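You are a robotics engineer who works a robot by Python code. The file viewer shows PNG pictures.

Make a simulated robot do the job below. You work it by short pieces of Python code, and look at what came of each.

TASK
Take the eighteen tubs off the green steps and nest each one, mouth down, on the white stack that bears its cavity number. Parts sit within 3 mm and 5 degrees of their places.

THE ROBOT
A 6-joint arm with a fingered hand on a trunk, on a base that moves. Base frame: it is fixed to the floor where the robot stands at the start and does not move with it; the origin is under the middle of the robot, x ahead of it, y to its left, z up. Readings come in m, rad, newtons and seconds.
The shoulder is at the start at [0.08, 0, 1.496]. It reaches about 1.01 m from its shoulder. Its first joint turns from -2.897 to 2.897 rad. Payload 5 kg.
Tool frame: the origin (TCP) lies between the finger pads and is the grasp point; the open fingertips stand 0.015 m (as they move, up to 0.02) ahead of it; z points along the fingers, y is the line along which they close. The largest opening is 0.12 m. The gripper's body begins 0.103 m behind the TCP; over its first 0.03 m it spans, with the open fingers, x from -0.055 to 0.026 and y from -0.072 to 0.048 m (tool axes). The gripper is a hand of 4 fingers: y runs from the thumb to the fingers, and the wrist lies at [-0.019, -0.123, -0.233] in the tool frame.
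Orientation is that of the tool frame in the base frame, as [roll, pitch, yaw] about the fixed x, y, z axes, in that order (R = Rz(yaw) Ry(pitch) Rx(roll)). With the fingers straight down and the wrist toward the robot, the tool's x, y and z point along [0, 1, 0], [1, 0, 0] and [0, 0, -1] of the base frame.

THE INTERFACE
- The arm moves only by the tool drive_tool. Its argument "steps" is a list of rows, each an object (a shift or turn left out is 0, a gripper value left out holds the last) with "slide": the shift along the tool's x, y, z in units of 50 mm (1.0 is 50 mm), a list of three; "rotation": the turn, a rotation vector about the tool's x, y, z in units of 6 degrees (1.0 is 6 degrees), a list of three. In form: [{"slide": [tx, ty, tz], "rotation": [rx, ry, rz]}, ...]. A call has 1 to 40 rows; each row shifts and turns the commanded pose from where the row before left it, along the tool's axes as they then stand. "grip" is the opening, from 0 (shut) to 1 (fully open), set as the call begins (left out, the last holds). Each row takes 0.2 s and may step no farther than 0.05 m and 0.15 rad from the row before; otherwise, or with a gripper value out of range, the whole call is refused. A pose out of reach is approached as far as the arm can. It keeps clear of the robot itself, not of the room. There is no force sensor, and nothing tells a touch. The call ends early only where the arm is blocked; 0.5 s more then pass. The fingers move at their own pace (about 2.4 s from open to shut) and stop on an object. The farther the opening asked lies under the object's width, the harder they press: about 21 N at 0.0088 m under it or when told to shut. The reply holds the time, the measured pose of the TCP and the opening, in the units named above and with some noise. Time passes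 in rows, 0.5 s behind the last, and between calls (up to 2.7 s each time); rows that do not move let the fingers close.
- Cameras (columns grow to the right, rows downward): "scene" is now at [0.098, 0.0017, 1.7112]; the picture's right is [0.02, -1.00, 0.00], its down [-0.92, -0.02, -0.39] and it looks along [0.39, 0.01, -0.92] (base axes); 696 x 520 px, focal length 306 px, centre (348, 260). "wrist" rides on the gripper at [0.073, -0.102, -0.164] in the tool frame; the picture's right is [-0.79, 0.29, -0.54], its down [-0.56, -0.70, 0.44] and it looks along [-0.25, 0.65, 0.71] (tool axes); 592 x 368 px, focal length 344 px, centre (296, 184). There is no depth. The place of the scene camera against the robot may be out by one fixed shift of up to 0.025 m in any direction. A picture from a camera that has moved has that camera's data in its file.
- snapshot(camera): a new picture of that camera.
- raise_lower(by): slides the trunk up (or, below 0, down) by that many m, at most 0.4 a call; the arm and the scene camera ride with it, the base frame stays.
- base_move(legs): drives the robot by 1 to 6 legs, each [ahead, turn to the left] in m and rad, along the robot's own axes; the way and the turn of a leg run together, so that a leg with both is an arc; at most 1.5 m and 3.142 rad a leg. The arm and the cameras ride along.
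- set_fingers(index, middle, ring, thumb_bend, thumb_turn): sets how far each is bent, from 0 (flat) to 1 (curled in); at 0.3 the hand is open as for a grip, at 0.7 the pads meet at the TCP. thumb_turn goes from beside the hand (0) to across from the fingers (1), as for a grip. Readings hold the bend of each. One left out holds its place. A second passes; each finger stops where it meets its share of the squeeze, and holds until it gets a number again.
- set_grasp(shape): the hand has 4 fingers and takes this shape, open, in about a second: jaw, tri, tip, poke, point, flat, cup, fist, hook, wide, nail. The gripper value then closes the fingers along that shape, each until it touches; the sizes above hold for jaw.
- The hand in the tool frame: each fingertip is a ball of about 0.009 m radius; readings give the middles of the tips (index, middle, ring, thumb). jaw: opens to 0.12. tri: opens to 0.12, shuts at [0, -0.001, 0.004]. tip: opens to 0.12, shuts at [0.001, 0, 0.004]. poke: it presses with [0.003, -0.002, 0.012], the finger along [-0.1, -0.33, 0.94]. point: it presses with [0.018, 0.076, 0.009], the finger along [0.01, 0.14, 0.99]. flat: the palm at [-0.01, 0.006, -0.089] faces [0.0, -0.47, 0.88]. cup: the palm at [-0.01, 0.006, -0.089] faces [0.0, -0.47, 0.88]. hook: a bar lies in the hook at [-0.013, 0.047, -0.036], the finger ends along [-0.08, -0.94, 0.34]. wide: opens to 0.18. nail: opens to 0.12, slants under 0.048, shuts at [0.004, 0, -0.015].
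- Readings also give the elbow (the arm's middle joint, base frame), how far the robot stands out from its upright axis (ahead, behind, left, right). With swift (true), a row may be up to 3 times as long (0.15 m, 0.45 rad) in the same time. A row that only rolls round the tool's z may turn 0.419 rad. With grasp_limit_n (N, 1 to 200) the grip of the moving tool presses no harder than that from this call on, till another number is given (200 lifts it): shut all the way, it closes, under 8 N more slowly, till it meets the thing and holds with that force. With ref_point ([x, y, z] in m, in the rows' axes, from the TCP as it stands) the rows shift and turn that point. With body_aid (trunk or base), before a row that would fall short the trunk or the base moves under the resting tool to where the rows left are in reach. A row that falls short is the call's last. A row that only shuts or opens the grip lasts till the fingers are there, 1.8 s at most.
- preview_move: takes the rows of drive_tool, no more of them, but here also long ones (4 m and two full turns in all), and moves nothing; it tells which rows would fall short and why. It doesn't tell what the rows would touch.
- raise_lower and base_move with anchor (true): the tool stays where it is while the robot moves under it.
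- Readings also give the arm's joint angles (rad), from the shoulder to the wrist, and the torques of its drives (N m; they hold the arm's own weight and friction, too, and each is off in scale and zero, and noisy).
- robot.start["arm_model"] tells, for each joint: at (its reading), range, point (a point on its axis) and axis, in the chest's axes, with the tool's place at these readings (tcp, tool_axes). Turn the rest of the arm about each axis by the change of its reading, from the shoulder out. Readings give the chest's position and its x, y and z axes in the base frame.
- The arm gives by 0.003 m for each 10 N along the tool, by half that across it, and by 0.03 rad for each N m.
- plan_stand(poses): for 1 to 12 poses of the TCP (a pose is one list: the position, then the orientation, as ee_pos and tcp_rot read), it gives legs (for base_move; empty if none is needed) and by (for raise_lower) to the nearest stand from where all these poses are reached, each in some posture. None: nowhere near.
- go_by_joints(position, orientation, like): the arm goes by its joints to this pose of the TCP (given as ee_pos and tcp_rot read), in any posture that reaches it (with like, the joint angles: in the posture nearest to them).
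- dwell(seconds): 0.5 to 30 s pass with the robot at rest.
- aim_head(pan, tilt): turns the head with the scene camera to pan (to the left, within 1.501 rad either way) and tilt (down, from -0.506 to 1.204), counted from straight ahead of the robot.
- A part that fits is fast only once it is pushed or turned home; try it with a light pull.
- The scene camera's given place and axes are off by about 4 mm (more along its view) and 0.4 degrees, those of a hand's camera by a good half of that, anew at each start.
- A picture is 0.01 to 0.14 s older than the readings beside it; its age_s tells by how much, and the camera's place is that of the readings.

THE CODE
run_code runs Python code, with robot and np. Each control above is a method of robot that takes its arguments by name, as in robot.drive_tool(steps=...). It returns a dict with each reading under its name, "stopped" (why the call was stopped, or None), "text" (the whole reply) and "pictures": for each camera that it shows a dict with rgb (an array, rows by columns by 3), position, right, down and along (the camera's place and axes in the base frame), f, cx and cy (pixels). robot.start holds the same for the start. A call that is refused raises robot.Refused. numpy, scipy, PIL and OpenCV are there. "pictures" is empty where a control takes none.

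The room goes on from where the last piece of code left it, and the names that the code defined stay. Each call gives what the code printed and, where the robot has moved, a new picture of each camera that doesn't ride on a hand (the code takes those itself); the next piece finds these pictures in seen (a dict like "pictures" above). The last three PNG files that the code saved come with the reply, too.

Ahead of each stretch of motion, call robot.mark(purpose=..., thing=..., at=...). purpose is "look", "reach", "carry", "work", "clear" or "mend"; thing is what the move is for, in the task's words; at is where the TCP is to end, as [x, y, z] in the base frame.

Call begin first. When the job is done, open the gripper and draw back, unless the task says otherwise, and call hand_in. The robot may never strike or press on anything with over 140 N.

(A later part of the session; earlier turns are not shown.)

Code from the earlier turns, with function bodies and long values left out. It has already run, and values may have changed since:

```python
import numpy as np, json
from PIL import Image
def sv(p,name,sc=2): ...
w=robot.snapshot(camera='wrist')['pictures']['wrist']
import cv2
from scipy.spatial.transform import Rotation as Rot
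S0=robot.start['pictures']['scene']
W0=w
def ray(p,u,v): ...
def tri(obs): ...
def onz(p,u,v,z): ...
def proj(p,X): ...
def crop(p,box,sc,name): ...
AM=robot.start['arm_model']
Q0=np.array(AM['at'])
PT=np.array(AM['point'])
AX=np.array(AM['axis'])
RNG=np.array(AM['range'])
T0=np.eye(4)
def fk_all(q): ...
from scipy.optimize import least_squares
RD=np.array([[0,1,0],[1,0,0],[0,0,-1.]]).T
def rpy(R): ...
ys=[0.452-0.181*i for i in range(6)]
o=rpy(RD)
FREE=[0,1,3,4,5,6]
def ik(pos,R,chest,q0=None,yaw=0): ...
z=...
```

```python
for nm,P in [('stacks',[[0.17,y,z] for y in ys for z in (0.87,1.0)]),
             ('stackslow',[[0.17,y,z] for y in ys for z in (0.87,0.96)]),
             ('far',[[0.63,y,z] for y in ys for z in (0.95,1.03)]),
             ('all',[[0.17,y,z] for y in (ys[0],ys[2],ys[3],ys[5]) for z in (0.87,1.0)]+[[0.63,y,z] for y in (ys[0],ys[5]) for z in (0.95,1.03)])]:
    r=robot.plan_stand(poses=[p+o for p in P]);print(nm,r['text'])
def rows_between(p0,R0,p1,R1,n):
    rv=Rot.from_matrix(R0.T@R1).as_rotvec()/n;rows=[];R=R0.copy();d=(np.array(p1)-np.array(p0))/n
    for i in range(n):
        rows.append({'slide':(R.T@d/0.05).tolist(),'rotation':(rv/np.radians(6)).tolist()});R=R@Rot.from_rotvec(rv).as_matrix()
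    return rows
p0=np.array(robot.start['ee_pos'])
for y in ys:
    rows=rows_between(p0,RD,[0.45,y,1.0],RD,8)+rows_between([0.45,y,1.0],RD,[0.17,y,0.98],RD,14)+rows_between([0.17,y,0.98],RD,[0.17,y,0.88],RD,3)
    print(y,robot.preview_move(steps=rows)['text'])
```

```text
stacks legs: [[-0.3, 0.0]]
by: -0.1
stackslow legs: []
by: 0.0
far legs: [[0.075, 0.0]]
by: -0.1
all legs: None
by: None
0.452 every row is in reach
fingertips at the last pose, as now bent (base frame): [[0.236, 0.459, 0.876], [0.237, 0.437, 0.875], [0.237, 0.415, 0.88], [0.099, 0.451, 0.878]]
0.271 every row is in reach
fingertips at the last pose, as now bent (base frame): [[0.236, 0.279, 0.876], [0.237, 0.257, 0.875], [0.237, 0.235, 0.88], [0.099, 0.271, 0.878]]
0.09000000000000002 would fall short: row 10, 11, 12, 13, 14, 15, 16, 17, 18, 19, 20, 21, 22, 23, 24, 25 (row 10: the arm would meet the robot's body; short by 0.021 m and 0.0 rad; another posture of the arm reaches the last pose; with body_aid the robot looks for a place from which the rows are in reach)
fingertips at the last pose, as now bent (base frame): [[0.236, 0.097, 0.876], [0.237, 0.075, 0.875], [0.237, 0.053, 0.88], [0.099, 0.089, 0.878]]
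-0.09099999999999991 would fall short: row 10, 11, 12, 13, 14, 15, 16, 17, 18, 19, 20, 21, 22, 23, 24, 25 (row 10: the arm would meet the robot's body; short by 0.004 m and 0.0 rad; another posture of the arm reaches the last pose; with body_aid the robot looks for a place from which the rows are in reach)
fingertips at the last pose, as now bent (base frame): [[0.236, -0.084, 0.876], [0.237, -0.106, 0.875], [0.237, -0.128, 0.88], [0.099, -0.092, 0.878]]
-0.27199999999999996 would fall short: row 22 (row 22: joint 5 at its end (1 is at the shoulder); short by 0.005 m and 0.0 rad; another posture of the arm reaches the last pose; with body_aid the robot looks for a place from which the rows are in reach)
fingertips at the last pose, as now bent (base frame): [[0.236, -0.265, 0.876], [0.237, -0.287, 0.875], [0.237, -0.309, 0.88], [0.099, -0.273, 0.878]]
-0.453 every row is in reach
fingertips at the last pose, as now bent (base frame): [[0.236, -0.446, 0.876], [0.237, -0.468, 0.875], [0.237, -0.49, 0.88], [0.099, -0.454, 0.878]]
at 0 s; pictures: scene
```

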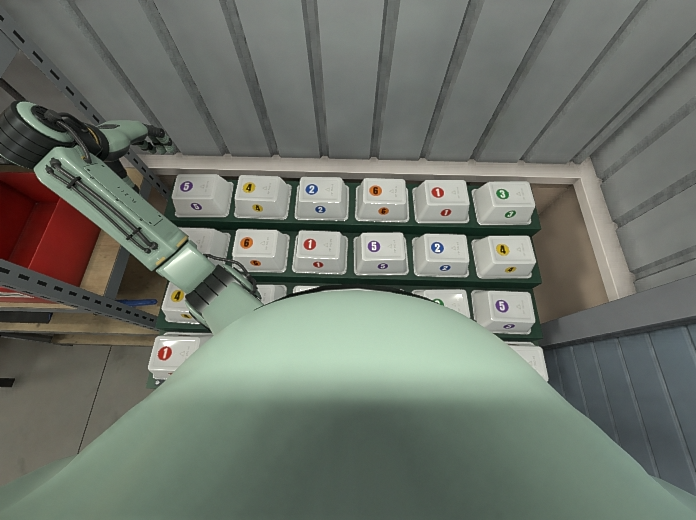

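```python
import re,time
def first_short(txt):
    m=re.search(r'\(row (\d+): ([^;]*);',txt)
    return (int(m.group(1)),m.group(2)) if m else (None,'')
t0=time.time()
MAP={}
for z in (0.88,0.98,1.08,1.18):
    for y in (0.45,0.27,0.18,0.09,0.0,-0.09,-0.27,-0.45):
        rows=rows_between(p0,RD,[0.6,y,z],RD,3)+rows_between([0.6,y,z],RD,[0.6-0.015*36,y,z],RD,36)
        k,why=first_short(robot.preview_move(steps=rows)['text'])
        xmin=0.6-0.015*((k or 40)-1-3)
        rows=rows_between(p0,RD,[0.6,y,z],RD,3)+rows_between([0.6,y,z],RD,[0.6+0.01*36,y,z],RD,36)
        k2,why2=first_short(robot.preview_move(steps=rows)['text'])
        xmax=0.6+0.01*((k2 or 40)-1-3)
        q,e=ik([xmin,y,z],RD,np.array([0,0,1.496]),ik([0.5,y,z],RD,np.array([0,0,1.496]))[0]);_,pts=fk_all(q)
        MAP[(z,y)]=(xmin,xmax)
        print(z,y,round(xmin,3),why[:28],'|',round(xmax,3),why2[:20],q.round(2),pts[3].round(2))
print(time.time()-t0)
```

```text
0.88 0.45 0.06  | 0.69 the arm is stretched [-1.89  0.18  0.    1.53 -0.64 -1.88  1.74] [ 0.04  0.11 -0.39]
0.88 0.27 0.075 joint 5 at its end (1 is at  | 0.8 the arm is stretched [-2.04 -0.24  0.    1.99 -0.63 -1.99  1.85] [ 0.11 -0.05 -0.4 ]
0.88 0.18 0.405 the arm would meet the robot | 0.83 the arm is stretched [-0.67 -0.3   0.    2.03 -0.41 -1.23  0.71] [ 0.01 -0.05 -0.4 ]
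0.88 0.09 0.465 the arm would meet the robot | 0.84 the arm is stretched [-0.26 -0.27  0.    2.01 -0.18 -1.12  0.29] [ 0.01 -0.02 -0.4 ]
0.88 0.0 0.465 the arm would meet the robot | 0.85 the arm is stretched [ 0.07 -0.29  0.    2.03  0.05 -1.09 -0.08] [ 0.    0.01 -0.4 ]
0.88 -0.09 0.45 the arm would meet the robot | 0.84 the arm is stretched [ 0.42 -0.27  0.    2.01  0.27 -1.15 -0.45] [ 0.01  0.03 -0.4 ]
0.88 -0.27 0.06  | 0.78 the arm is stretched [ 2.03 -0.14  0.    1.9   0.63 -1.99 -1.83] [ 0.09  0.02 -0.41]
0.88 -0.45 0.06  | 0.65 the arm is stretched [ 1.87  0.28  0.    1.4   0.64 -1.83 -1.74] [ 0.04 -0.14 -0.38]
0.98 0.45 0.135 joint 5 at its end (1 is at  | 0.75 the arm is stretched [-1.73  0.18  0.    1.83 -0.72 -2.01  1.41] [ 0.06  0.11 -0.39]
0.98 0.27 0.18 joint 5 at its end (1 is at  | 0.85 the arm is stretched [-1.66 -0.26  0.    2.31 -0.72 -2.    1.34] [ 0.09 -0.07 -0.4 ]
0.98 0.18 0.375 the arm would meet the robot | 0.88 the arm is stretched [-0.75 -0.31  0.    2.34 -0.42 -1.53  0.66] [ 0.02 -0.06 -0.4 ]
0.98 0.09 0.45 the arm would meet the robot | 0.89 the arm is stretched [-0.28 -0.25  0.    2.29 -0.17 -1.42  0.25] [ 0.02 -0.02 -0.4 ]
0.98 0.0 0.45 the arm would meet the robot | 0.9 the arm is stretched [ 0.08 -0.27  0.    2.31  0.05 -1.4  -0.07] [ 0.01  0.01 -0.4 ]
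0.98 -0.09 0.42 the arm would meet the robot | 0.89 the arm is stretched [ 0.47 -0.29  0.    2.32  0.28 -1.45 -0.42] [ 0.01  0.03 -0.4 ]
0.98 -0.27 0.18 joint 5 at its end (1 is at  | 0.83 the arm is stretched [ 1.65 -0.16  0.    2.22  0.72 -2.   -1.32] [ 0.08  0.03 -0.41]
0.98 -0.45 0.105 joint 5 at its end (1 is at  | 0.72 the arm is stretched [ 1.78  0.28  0.    1.69  0.71 -2.01 -1.48] [ 0.05 -0.15 -0.38]
1.08 0.45 0.3 joint 5 at its end (1 is at  | 0.79 the arm is stretched [-1.35  0.31  0.    1.98 -0.7  -2.01  0.95] [ 0.11  0.16 -0.38]
1.08 0.27 0.315 joint 5 at its end (1 is at  | 0.89 the arm is stretched [-1.15 -0.05  0.    2.46 -0.65 -2.01  0.75] [ 0.09  0.02 -0.41]
1.08 0.18 0.375 joint 3 at its end (1 is at  | 0.91 the arm is stretched [-0.75 -0.15  0.    2.55 -0.44 -1.87  0.5 ] [ 0.06 -0.02 -0.41]
1.08 0.09 0.435 joint 3 at its end (1 is at  | 0.93 the arm is stretched [-0.3  -0.13  0.    2.53 -0.18 -1.78  0.2 ] [ 0.07 -0.   -0.41]
1.08 0.0 0.435 joint 3 at its end (1 is at  | 0.93 the arm is stretched [ 0.08 -0.16  0.    2.56  0.05 -1.76 -0.06] [ 0.06  0.   -0.41]
1.08 -0.09 0.405 joint 3 at its end (1 is at  | 0.92 the arm is stretched [ 0.5  -0.16  0.    2.56  0.3  -1.81 -0.34] [ 0.06  0.01 -0.41]
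1.08 -0.27 0.33 joint 5 at its end (1 is at  | 0.87 the arm is stretched [ 1.16  0.04  0.    2.35  0.65 -2.   -0.76] [ 0.1  -0.05 -0.41]
1.08 -0.45 0.27 joint 5 at its end (1 is at  | 0.76 the arm is stretched [ 1.43  0.37  0.    1.87  0.72 -2.02 -1.03] [ 0.11 -0.18 -0.37]
1.18 0.45 0.45 joint 5 at its end (1 is at  | 0.81 the arm is stretched [-1.05  0.57  0.    1.89 -0.62 -2.02  0.65] [ 0.21  0.22 -0.32]
1.18 0.27 0.54 joint 5 at its end (1 is at  | 0.91 the arm is stretched [-0.64  0.44  0.    2.15 -0.41 -2.01  0.35] [ 0.25  0.12 -0.35]
1.18 0.18 0.555 joint 5 at its end (1 is at  | 0.93 the arm is stretched [-0.43  0.39  0.    2.25 -0.28 -2.02  0.22] [ 0.25  0.08 -0.36]
1.18 0.09 0.57 joint 5 at its end (1 is at  | 0.95 the arm is stretched [-0.19  0.37  0.    2.29 -0.13 -2.02  0.1 ] [ 0.26  0.03 -0.37]
1.18 0.0 0.585 joint 5 at its end (1 is at  | 0.95 the arm is stretched [ 0.05  0.38  0.    2.27  0.03 -2.   -0.03] [ 0.27 -0.01 -0.36]
1.18 -0.09 0.57 joint 5 at its end (1 is at  | 0.94 the arm is stretched [ 0.29  0.38  0.    2.26  0.19 -2.01 -0.15] [ 0.26 -0.05 -0.36]
1.18 -0.27 0.525 joint 5 at its end (1 is at  | 0.89 the arm is stretched [ 0.73  0.46  0.    2.11  0.46 -2.01 -0.41] [ 0.24 -0.14 -0.35]
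1.18 -0.45 0.42 joint 5 at its end (1 is at  | 0.78 the arm is stretched [ 1.14  0.61  0.    1.82  0.65 -2.02 -0.73] [ 0.19 -0.24 -0.31]
22.615267753601074
at 0 s; pictures: scene
```

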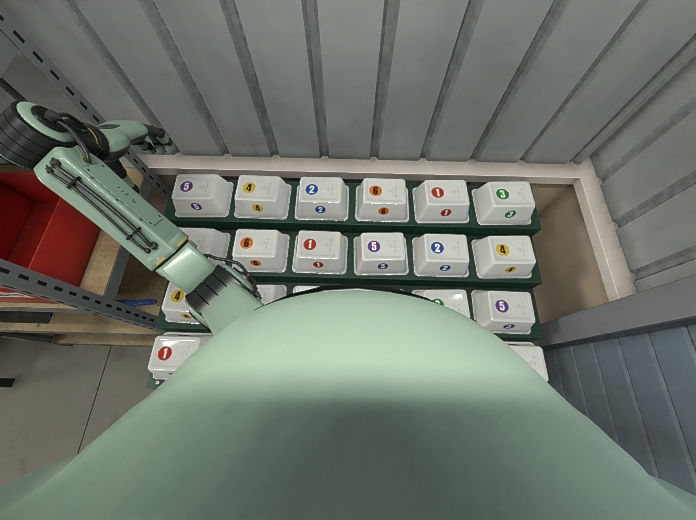

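```python
def hdir(p,u,v):
    o,d=ray(p,u,v);return o[:2],d[:2]/np.linalg.norm(d[:2])
def vint(a,b):
    t=np.linalg.solve(np.c_[a[1],-b[1]],b[0]-a[0]);return a[0]+t[0]*a[1]
# far post: slots
print('far post',vint(hdir(S0,208/3,270/3),hdir(W0,307/2,98/2)))
o,d=hdir(S0,125/3,850/3);print('near post dir',o,d,[ (o+d*(y-o[1])/d[1]) for y in (0.6,0.65,0.7)])
o,d=hdir(S0,2088/3,830/3);print('door frame dir',o,d,[ (o+d*(y-o[1])/d[1]) for y in (-0.6,-0.7,-0.8)])
o,d=hdir(S0,2088/3,960/3);print('door frame dir',o,d,[ (o+d*(y-o[1])/d[1]) for y in (-0.6,-0.7,-0.8)])
# wall rib foot
print('rib foot',tri([(S0,535/3,462/3),(W0,405/2,243/2)]),tri([(S0,682/3,462/3),(W0,585/2,365/2)]),tri([(S0,535/3,462/3),(W0,585/2,365/2)]))
print('step corner',onz(W0,100+355/5,150+100/5,0.91))
crop(S0,(0,0,240,400),4,'a.png');crop(S0,(480,100,696,480),4,'b.png')
```

```text
far post [0.6919 0.629 ]
near post dir [0.098  0.0017] [0.2807 0.9598] [array([0.273, 0.6  ]), array([0.2876, 0.65  ]), array([0.3022, 0.7   ])]
door frame dir [0.098  0.0017] [ 0.302  -0.9533] [array([ 0.2886, -0.6   ]), array([ 0.3203, -0.7   ]), array([ 0.352, -0.8  ])]
door frame dir [0.098  0.0017] [ 0.1968 -0.9804] [array([ 0.2188, -0.6   ]), array([ 0.2389, -0.7   ]), array([ 0.2589, -0.8   ])]
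rib foot (array([0.7934, 0.5704, 0.924 ]), [np.float64(0.002357716196621152), np.float64(0.0023577161966212273)]) (array([0.7926, 0.4077, 0.9293]), [np.float64(0.002796111953038736), np.float64(0.0027961119530389477)]) (array([0.6564, 0.4581, 1.0798]), [np.float64(0.002338184749086421), np.float64(0.0023381847490861886)])
step corner [0.7059 0.5644 0.91  ]
at 0 s; pictures: a.png, b.png
```

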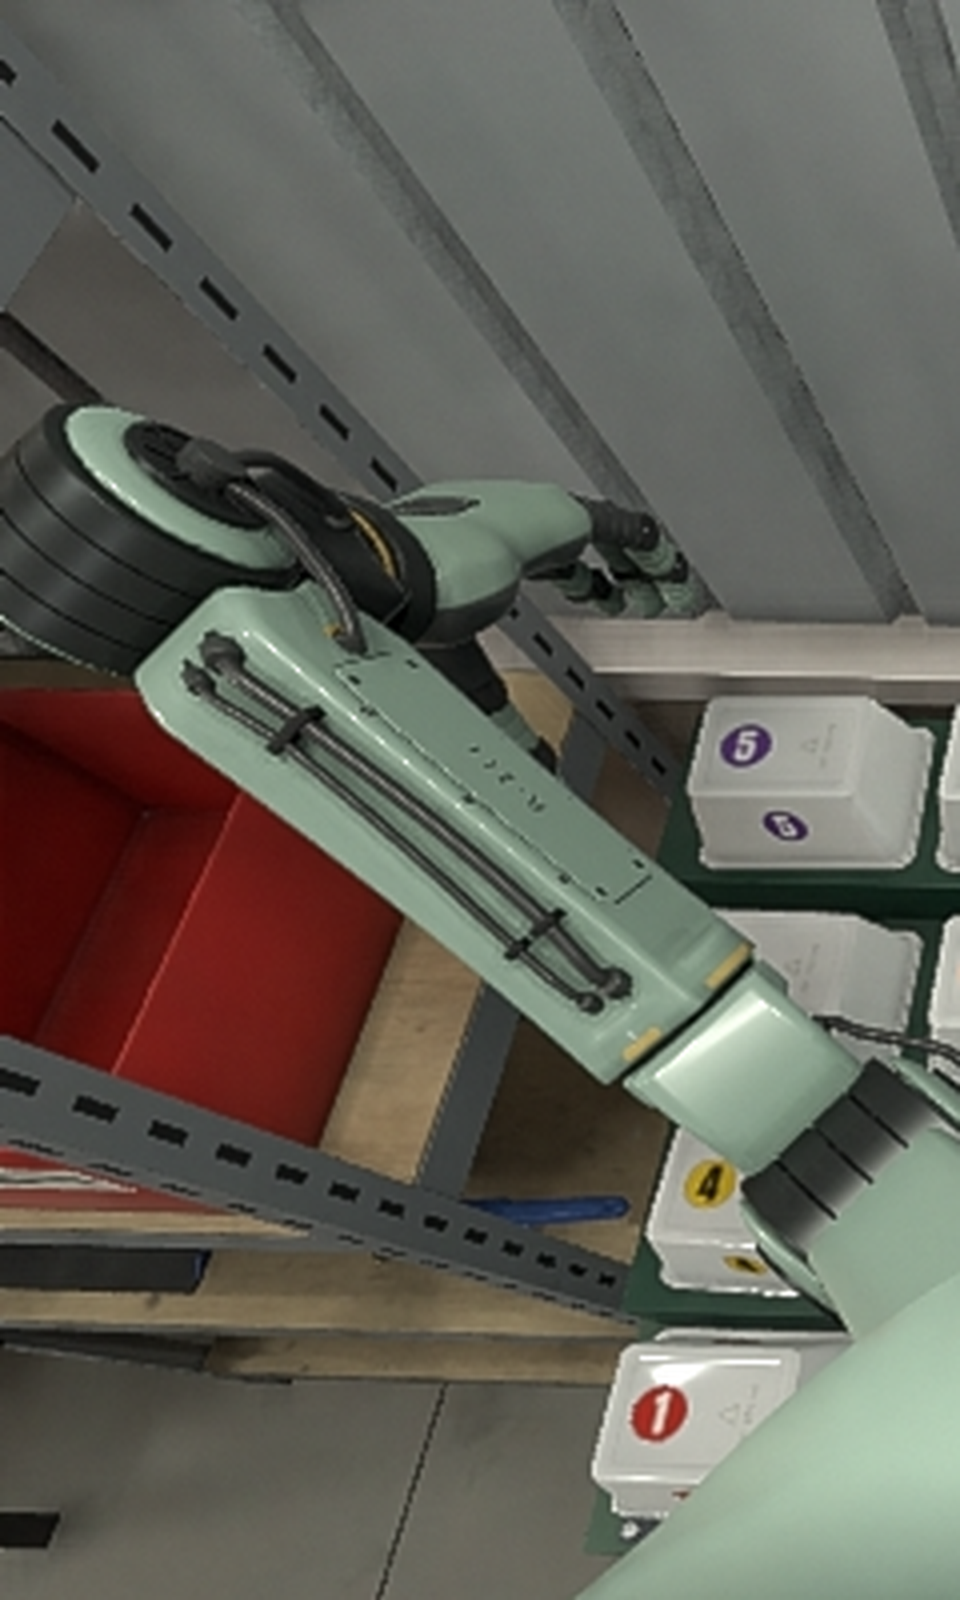

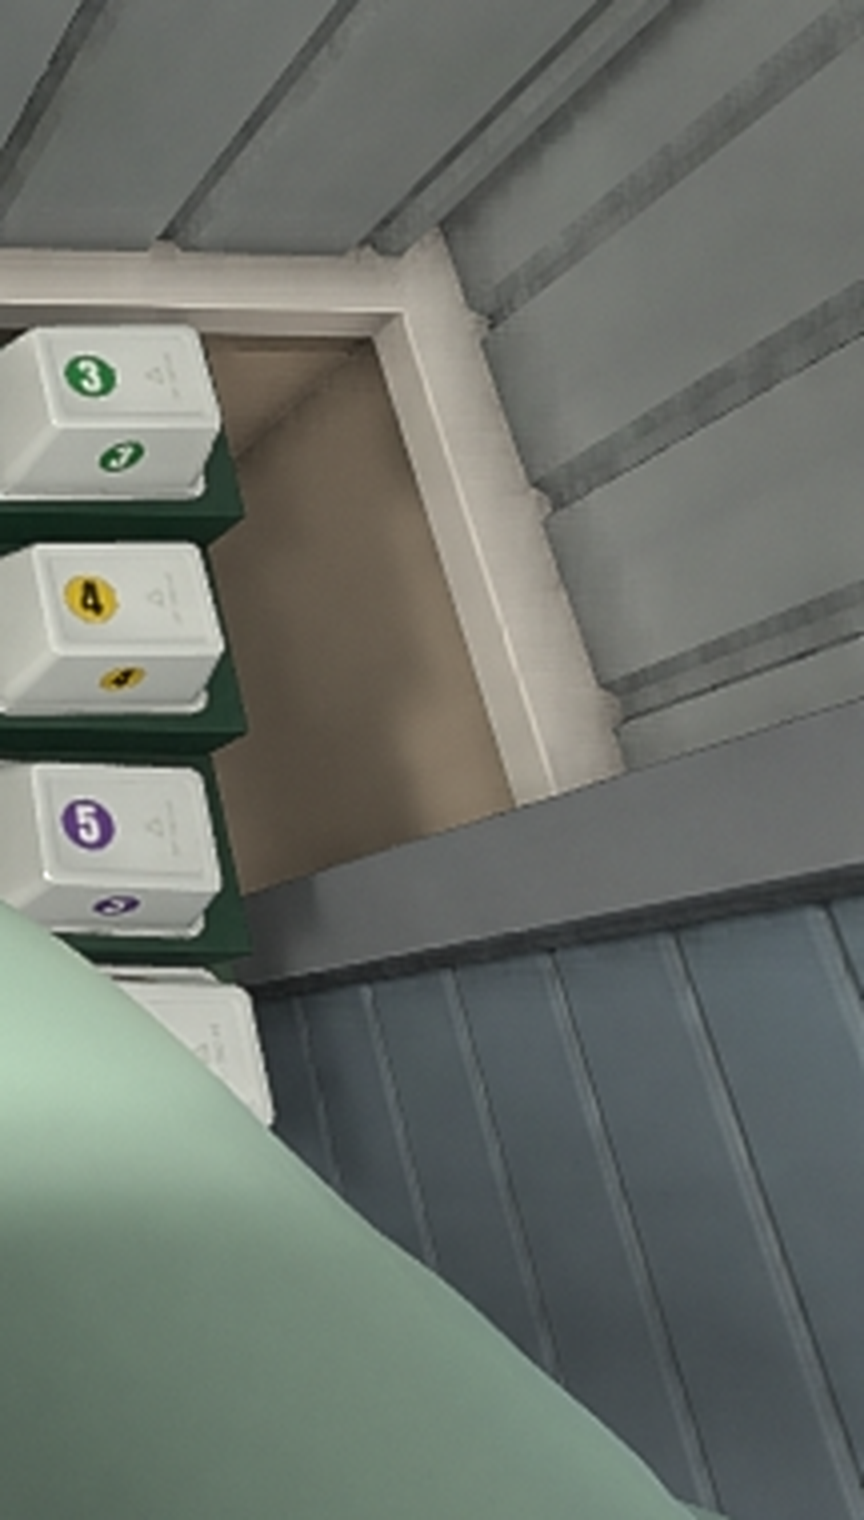

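```python
robot.mark(purpose='reach',thing='tubs on the lowest green step',at=[0.245,0.465,1.155])
r=robot.base_move(legs=[[-0.30,0.0]]);print(r['text'])
S1=robot.snapshot(camera='scene')['pictures']['scene'];W1=robot.snapshot(camera='wrist')['pictures']['wrist']
RD1=r
crop(S1,(120,60,580,340),4,'a.png');sv(W1,'w.png')
```

```text
time_s: 2.3
ee_pos: [0.2453, 0.4635, 1.1542]
tcp_rot: [-3.14, -0.001, 1.57]
grip_width: 0.1198
shape: jaw
bend: [0.3, 0.3, 0.3, 0.3, 0.97]
fingertips: [[0.0081, 0.068, 0.0042], [-0.0145, 0.0684, 0.0052], [-0.0361, 0.0695, 0.0], [-0.0006, -0.0688, 0.0019]]
joint angles: [-0.916, 0.651, 0.0, 1.632, -0.515, -1.817, 0.668]
joint torques: [-0.79, 26.31, -1.25, 8.87, -0.69, 0.87, -0.13]
elbow: [-0.049, 0.2181, 1.1965]
trunk travel left (down, up): [-0.775, 0.065]
robot x, y, heading: [-0.2989, 0.0003, 0.003]
stands out: [0.637, 0.296, 0.555, 0.338]
chest position: [-0.2974, -0.0013, 1.4964]
chest axes: [[1.0, -0.0001, -0.0011], [0.0001, 1.0, -0.0002], [0.0011, 0.0002, 1.0]]
head pan, tilt: [0.021, 1.175]
at 2 s; pictures: scene, a.png, w.png
```

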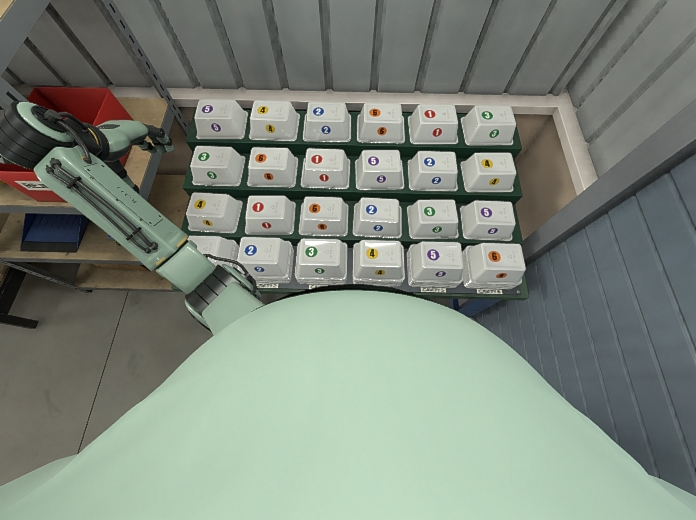

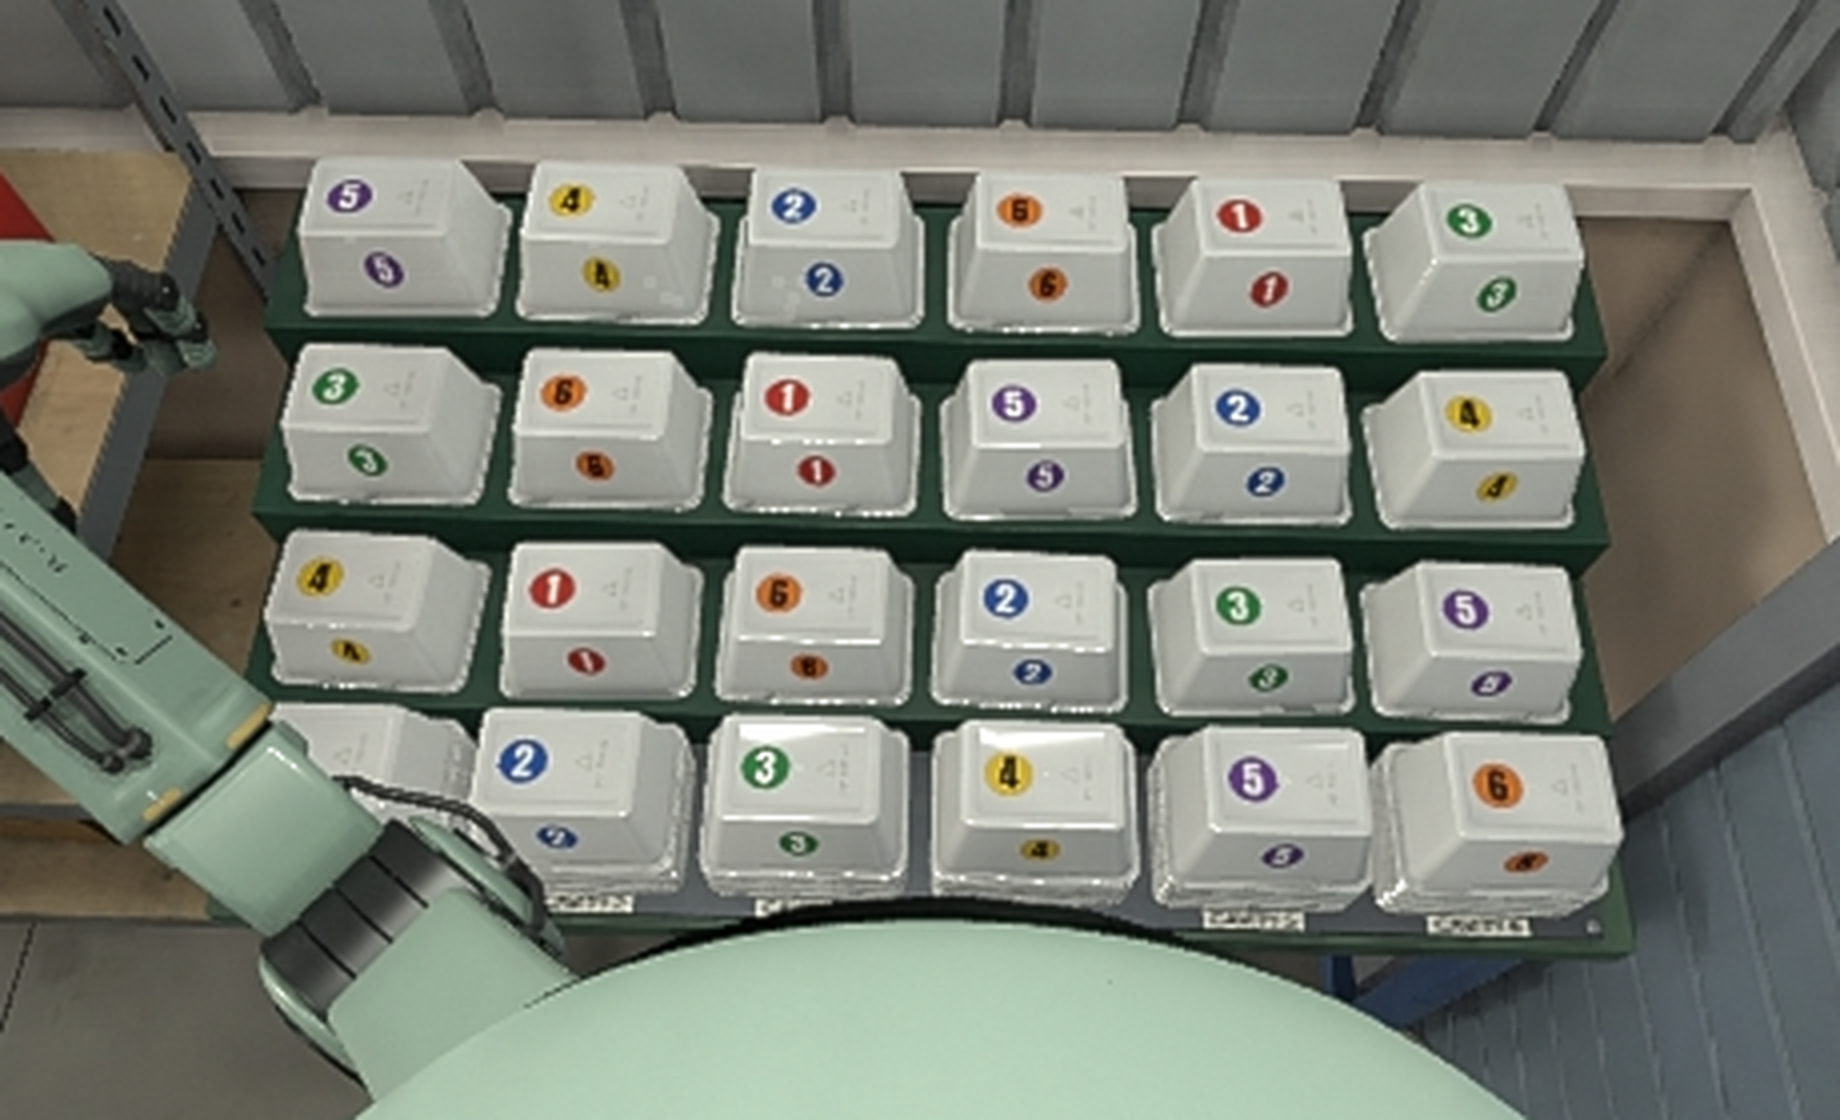

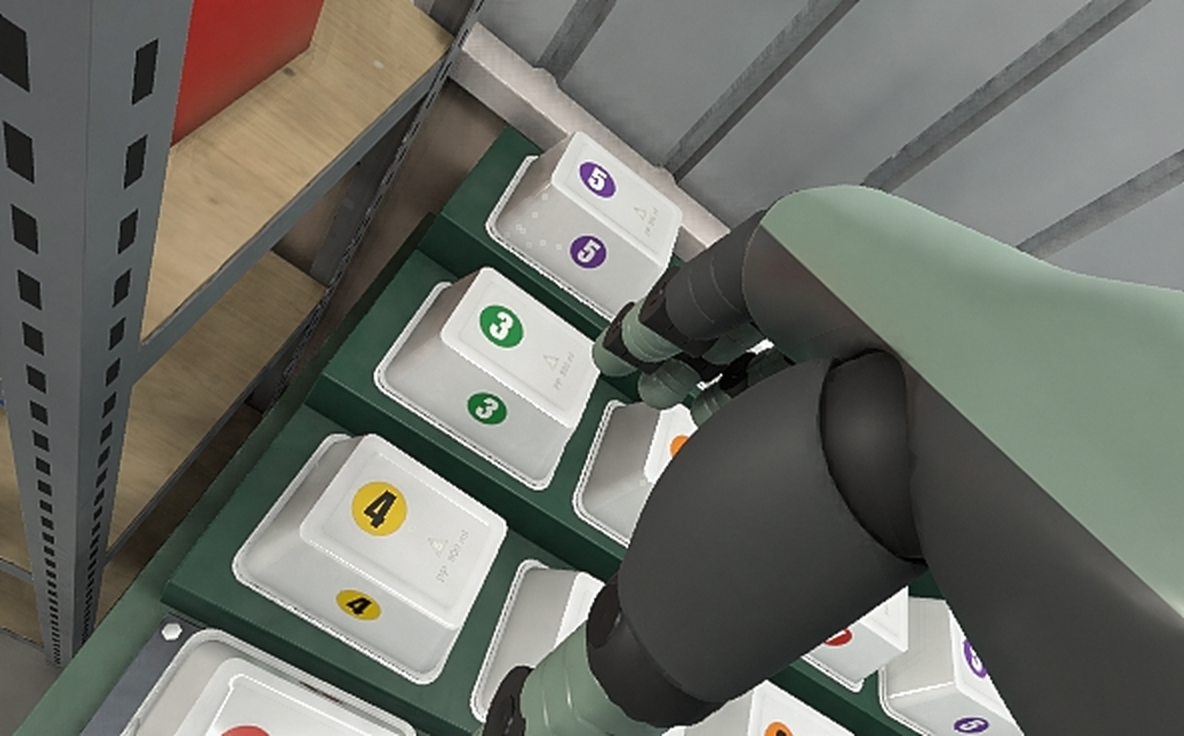

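```python
def snap(cam,n=4,verbose=False):
    ps=[robot.snapshot(camera=cam)['pictures'][cam] for _ in range(n)]
    out=dict(ps[0]);out['rgb']=np.mean([p['rgb'].astype(float) for p in ps],0).round().astype(np.uint8)
    for k in ('position','right','down','along'):
        A=np.array([p[k] for p in ps]);out[k]=A.mean(0)
        if verbose: print(cam,k,A.mean(0),A.std(0))
    out['cam']=cam
    return out
S1=snap('scene',6,True);W1=snap('wrist',6,True)
S0['cam']='scene';W0['cam']='wrist'
print(robot.snapshot(camera='scene')['text'])
crop(S1,(230,190,410,300),9,'a.png');crop(S1,(380,190,560,320),9,'b.png');crop(W1,(60,130,320,368),5,'c.png')
```

```text
scene position [-0.1996  0.0017  1.7111] [0. 0. 0.]
scene right [ 0.0203 -0.9998  0.0002] [0. 0. 0.]
scene down [-0.9228 -0.0188 -0.3847] [0. 0. 0.]
scene along [ 0.3847  0.0077 -0.923 ] [0. 0. 0.]
wrist position [0.1435 0.537  1.3185] [0. 0. 0.]
wrist right [ 0.2877 -0.7904  0.5408] [0. 0. 0.]
wrist down [-0.7023 -0.5581 -0.4419] [0. 0. 0.]
wrist along [ 0.6511 -0.2527 -0.7157] [0. 0. 0.]
taken
at 2 s; pictures: a.png, b.png, c.png
```

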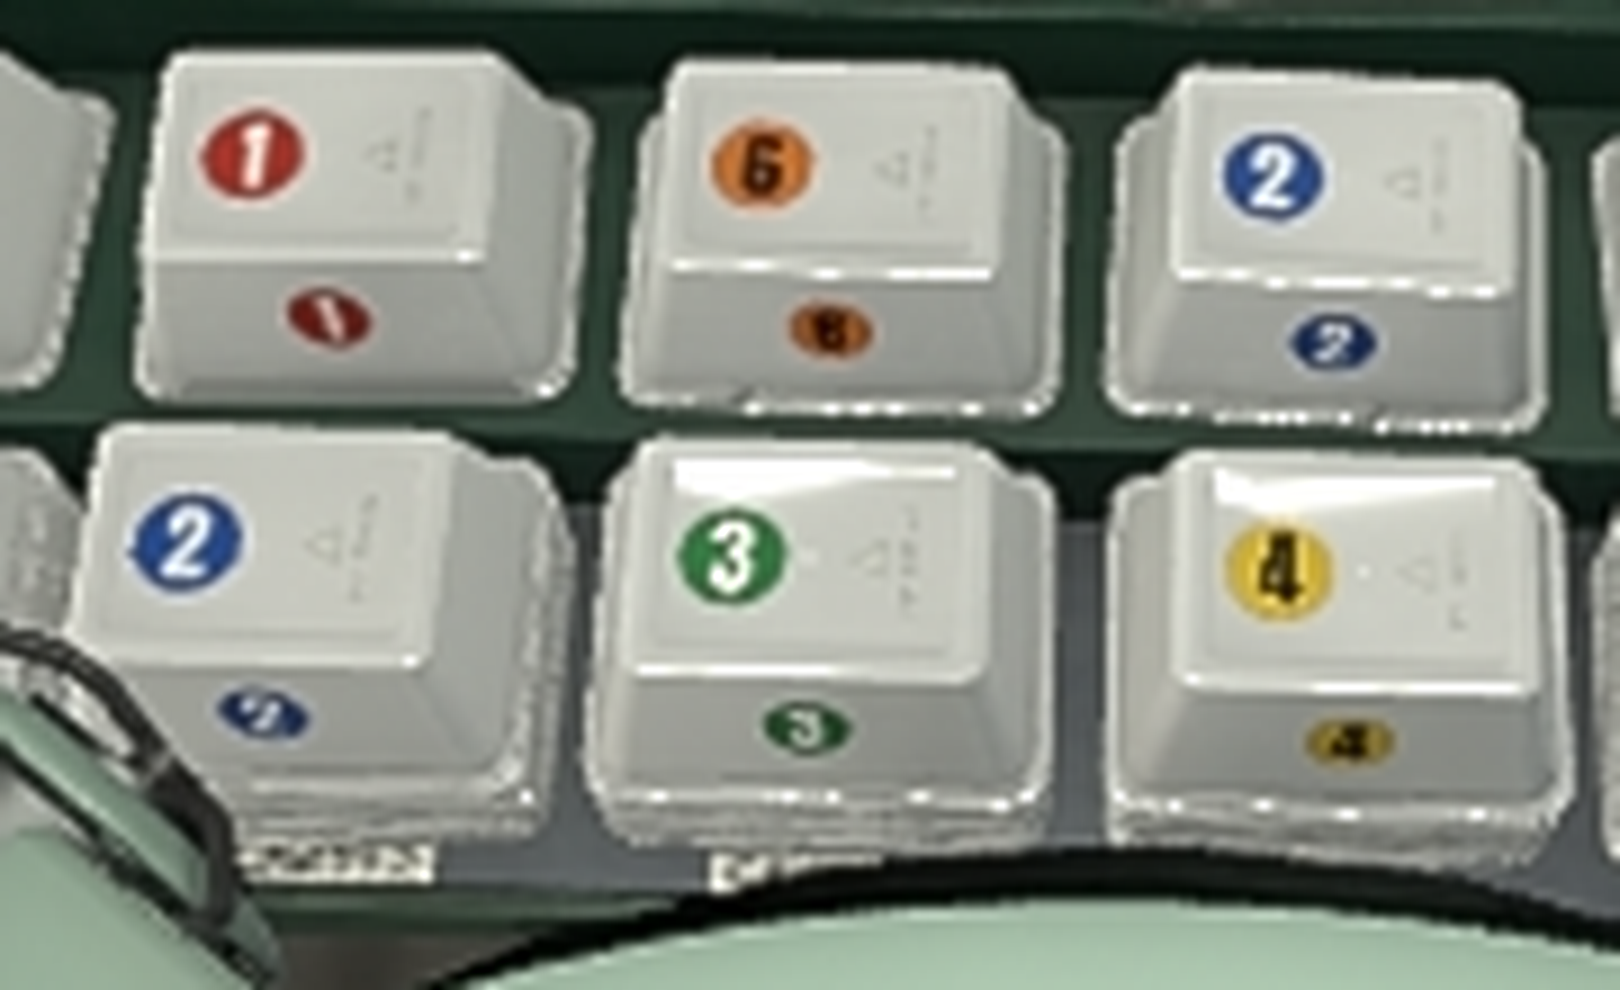

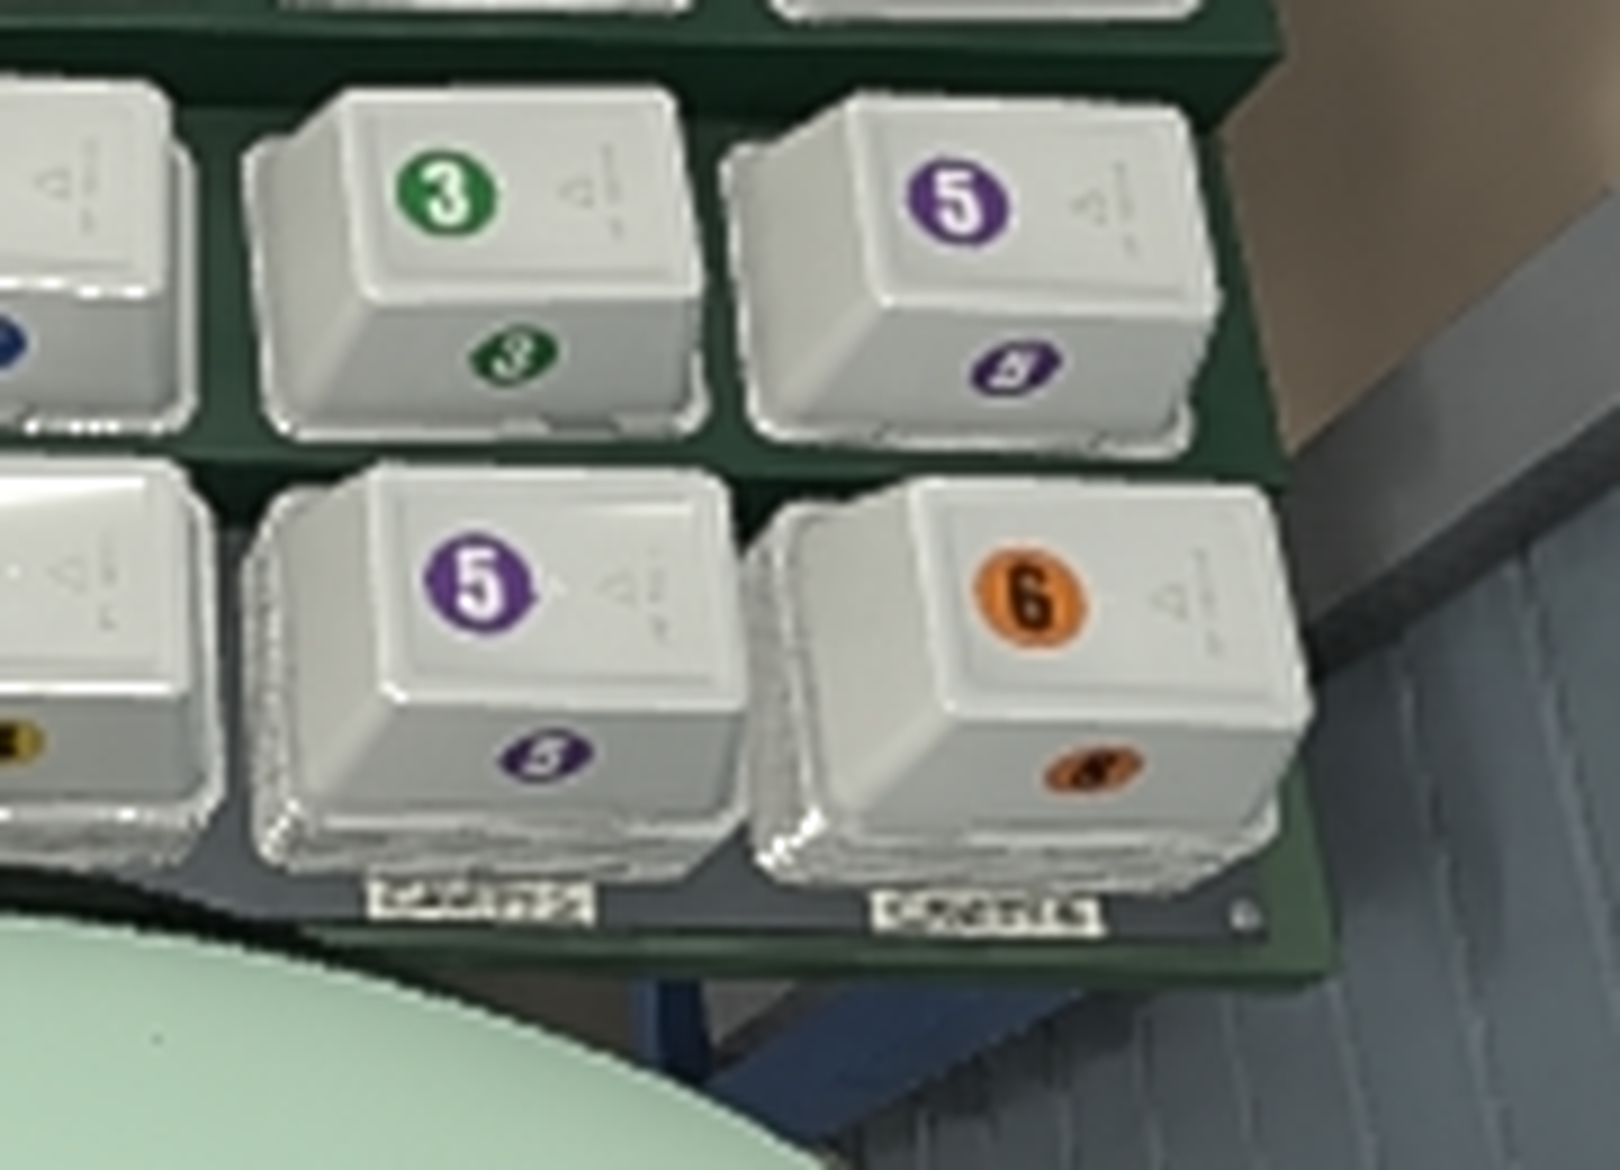

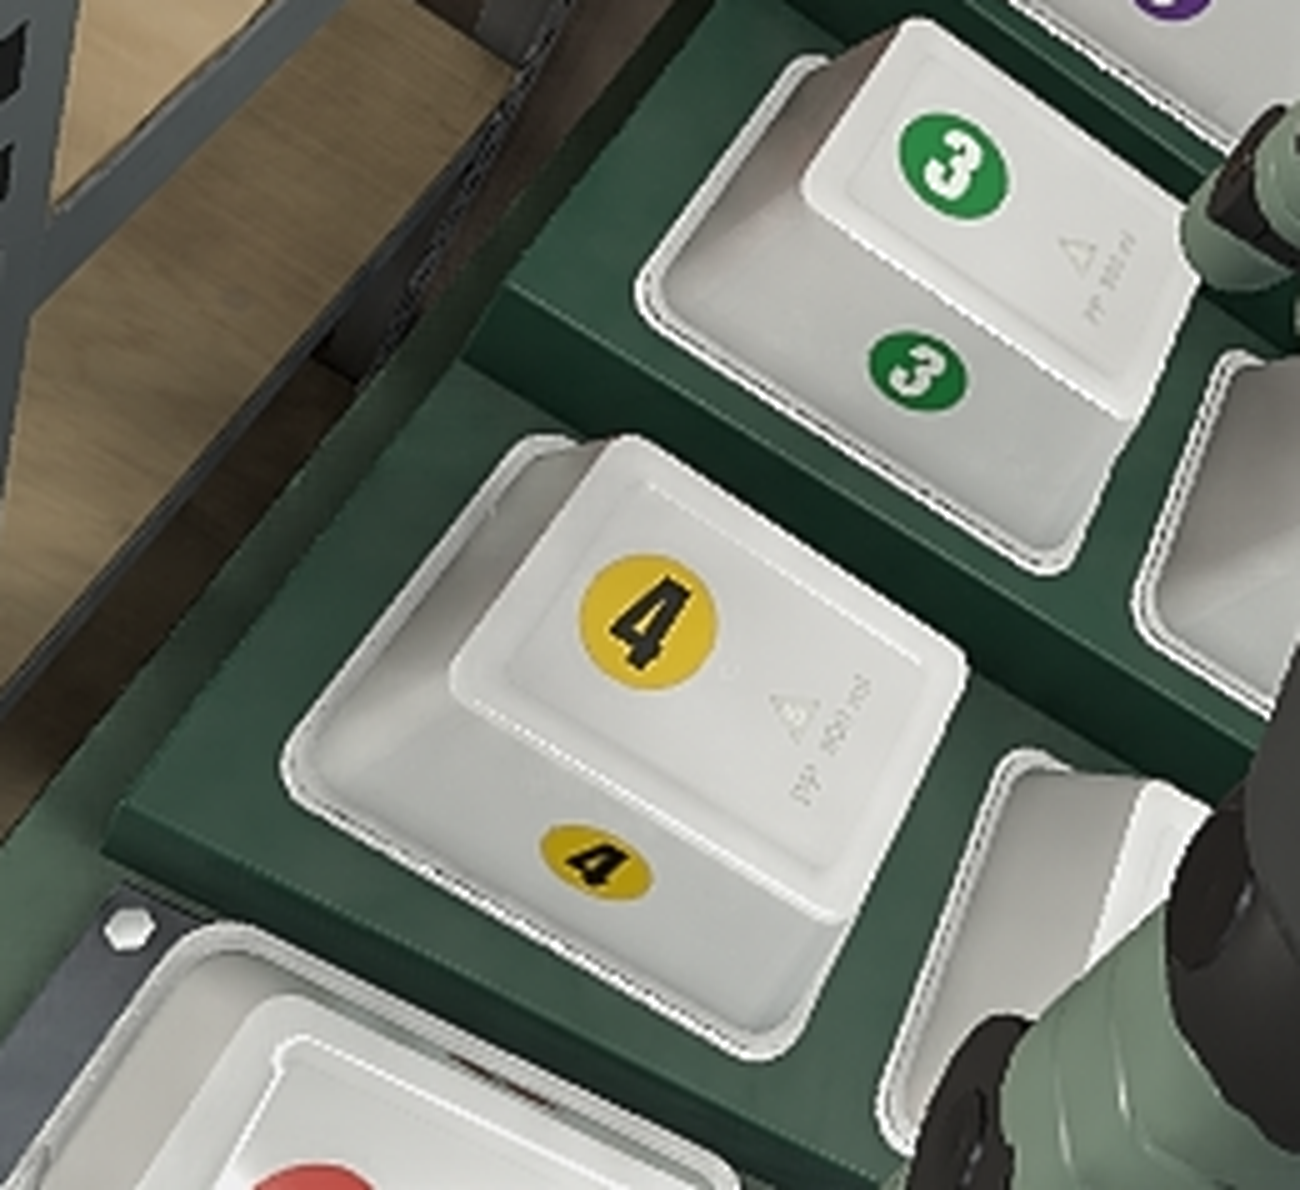

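```python
from scipy.ndimage import map_coordinates
from scipy.sparse import lil_matrix
NUM={'F':[5,4,2,6,1,3],'M':[3,6,1,5,2,4],'N':[4,1,6,2,3,5],'S':[1,2,3,4,5,6]}
# rough label pixels in S1 (4x crop offset 120,60)
LP={'F':[(349,195),(571,200),(793,205),(1019,210),(1240,216),(1470,220)],'M':[(334,385),(563,393),(787,397),(1013,403),(1238,408),(1468,413)],
    'N':[(319,577),(552,588),(778,593),(1005,598),(1238,607),(1465,609)],'S':[(285,752),(522,760),(765,767),(1008,774),(1253,779),(1497,785)]}
print(tri([(S1,120+319/4,60+577/4),(W1,379/2,508/2),(S0,533/3,888/3)]))
print(tri([(S1,120+334/4,60+385/4),(W1,501/2,326/2)]))
print(tri([(S1,120+349/4,60+195/4),(W1,597/2,180/2),(S0,560/3,559/3),(W0,445/2,465/2)]))
print('W only',tri([(W1,597/2,180/2),(W0,445/2,465/2)]),'S only',tri([(S1,120+349/4,60+195/4),(S0,560/3,559/3)]))
print('stack1',tri([(S0,494/3,1059/3),(W1,60+315/5,130+1230/5)]))
G=dict(ly=0.024,lx=0.0,rT=0.0175,sx=0.049,sz=0.028,rS=0.015,a=0.043,b=0.06,c=0.008,A=0.064,B=0.081,C=0.014,H=0.068,slope=0.2)
ZR={'F':0.98,'M':0.93,'N':0.88,'S':0.89}
TUB={}
for k in 'FMNS':
    for i in range(6):
        X=onz(S1,120+LP[k][i][0]/4,60+LP[k][i][1]/4,ZR[k]);TUB[k+str(i)]=np.array([X[0],X[1]-G['ly'],ZR[k],0.0])
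def rrect(a,b,c,z,n=9):
    P=[];N=[]
    for t in np.linspace(-1,1,n+2)[1:-1]:
        for sg in (1,-1):
            P.append([sg*a,t*(b-c),z]);N.append([sg,0,0])
    for t in np.linspace(-1,1,n)[1:-1]:
        for sg in (1,-1):
            P.append([t*(a-c),sg*b,z]);N.append([0,sg,0])
    for sx in (1,-1):
        for sy in (1,-1):
            for an in (0.4,1.17):
                P.append([sx*(a-c+c*np.cos(an)),sy*(b-c+c*np.sin(an)),z]);N.append([sx*np.cos(an),sy*np.sin(an),0])
    return np.array(P),np.array(N,float)
def model(G):
    an=np.linspace(0,2*np.pi,20,endpoint=False)
    n1=np.c_[np.cos(an),np.sin(an),0*an];p1=np.array([G['lx'],G['ly'],0])+G['rT']*n1
    up=np.array([G['slope'],0,1]);up/=np.linalg.norm(up)
    n2=np.outer(np.cos(an),up)+np.outer(np.sin(an),[0,1,0]);p2=np.array([-G['sx'],0,-G['sz']])+G['rS']*n2
    p3,n3=rrect(G['a'],G['b'],G['c'],-0.001);p4,n4=rrect(G['A'],G['B'],G['C'],-G['H'])
    return np.r_[p1,p2,p3,p4],np.r_[n1,n2,n3,n4],np.r_[[0]*20,[1]*20,[2]*len(p3),[3]*len(p4)]
def tubR(t):
    return Rot.from_euler('z',t[3]).as_matrix() if len(t)==4 else Rot.from_euler('xyz',[t[4],t[5],t[3]]).as_matrix()
def place(P,t): return P@tubR(t).T+t[:3]
BIAS={'scene':np.zeros(6),'wrist':np.zeros(6)}
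def corr(p,bias=None,extra=None):
    b=BIAS[p['cam']] if bias is None else bias
    if extra is not None: b=b+extra
    C=np.c_[p['right'],p['down'],p['along']];U,_,Vt=np.linalg.svd(C);C=U@Vt
    C2=C@Rot.from_rotvec(b[3:]).as_matrix()
    q=dict(p);q['position']=np.array(p['position'])+C@b[:3];q['right'],q['down'],q['along']=C2.T
    return q
def overlay(p,tubs,box,sc,name,extra=None,pts=None):
    q=corr(p,extra=extra);im=np.array(Image.fromarray(p['rgb']).crop(box).resize(((box[2]-box[0])*sc,(box[3]-box[1])*sc),Image.LANCZOS))
    P,N,K=model(G)
    for t in tubs:
        X=place(P,t)
        if ((X-q['position'])@q['along']).min()<0.03: continue
        for uv,k in zip(proj(q,X),K):
            cv2.circle(im,(int((uv[0]-box[0])*sc),int((uv[1]-box[1])*sc)),2,[(0,255,255),(0,255,255),(255,0,0),(255,0,255)][k],-1)
    if pts is not None:
        for uv in pts: cv2.circle(im,(int((uv[0]-box[0])*sc),int((uv[1]-box[1])*sc)),2,(0,0,255),-1)
    Image.fromarray(im).save(name)
overlay(S1,TUB.values(),(170,80,550,310),4,'a.png');overlay(W1,TUB.values(),(60,40,592,368),3,'b.png')
```

```text
(array([0.3273, 0.4826, 0.8845]), [np.float64(0.0004896868750107075), np.float64(0.0028383014885707625), np.float64(0.002398938892793737)])
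(array([0.4759, 0.4792, 0.9332]), [np.float64(2.3097267044355334e-05), np.float64(2.3097267044185246e-05)])
(array([0.6263, 0.4767, 0.9815]), [np.float64(0.001549406251900355), np.float64(0.0004491165158623885), np.float64(0.0028194552488147824), np.float64(0.0017441598080248212)])
W only (array([0.6301, 0.4761, 0.9784]), [np.float64(1.2745017409568762e-05), np.float64(1.274501740970747e-05)]) S only (array([0.6137, 0.4681, 0.9944]), [np.float64(0.00022548709619492926), np.float64(0.00022548709619513952)])
stack1 (array([0.1775, 0.4788, 0.8867]), [np.float64(0.005878789360313722), np.float64(0.005878789360313722)])
at 2 s; pictures: a.png, b.png
```

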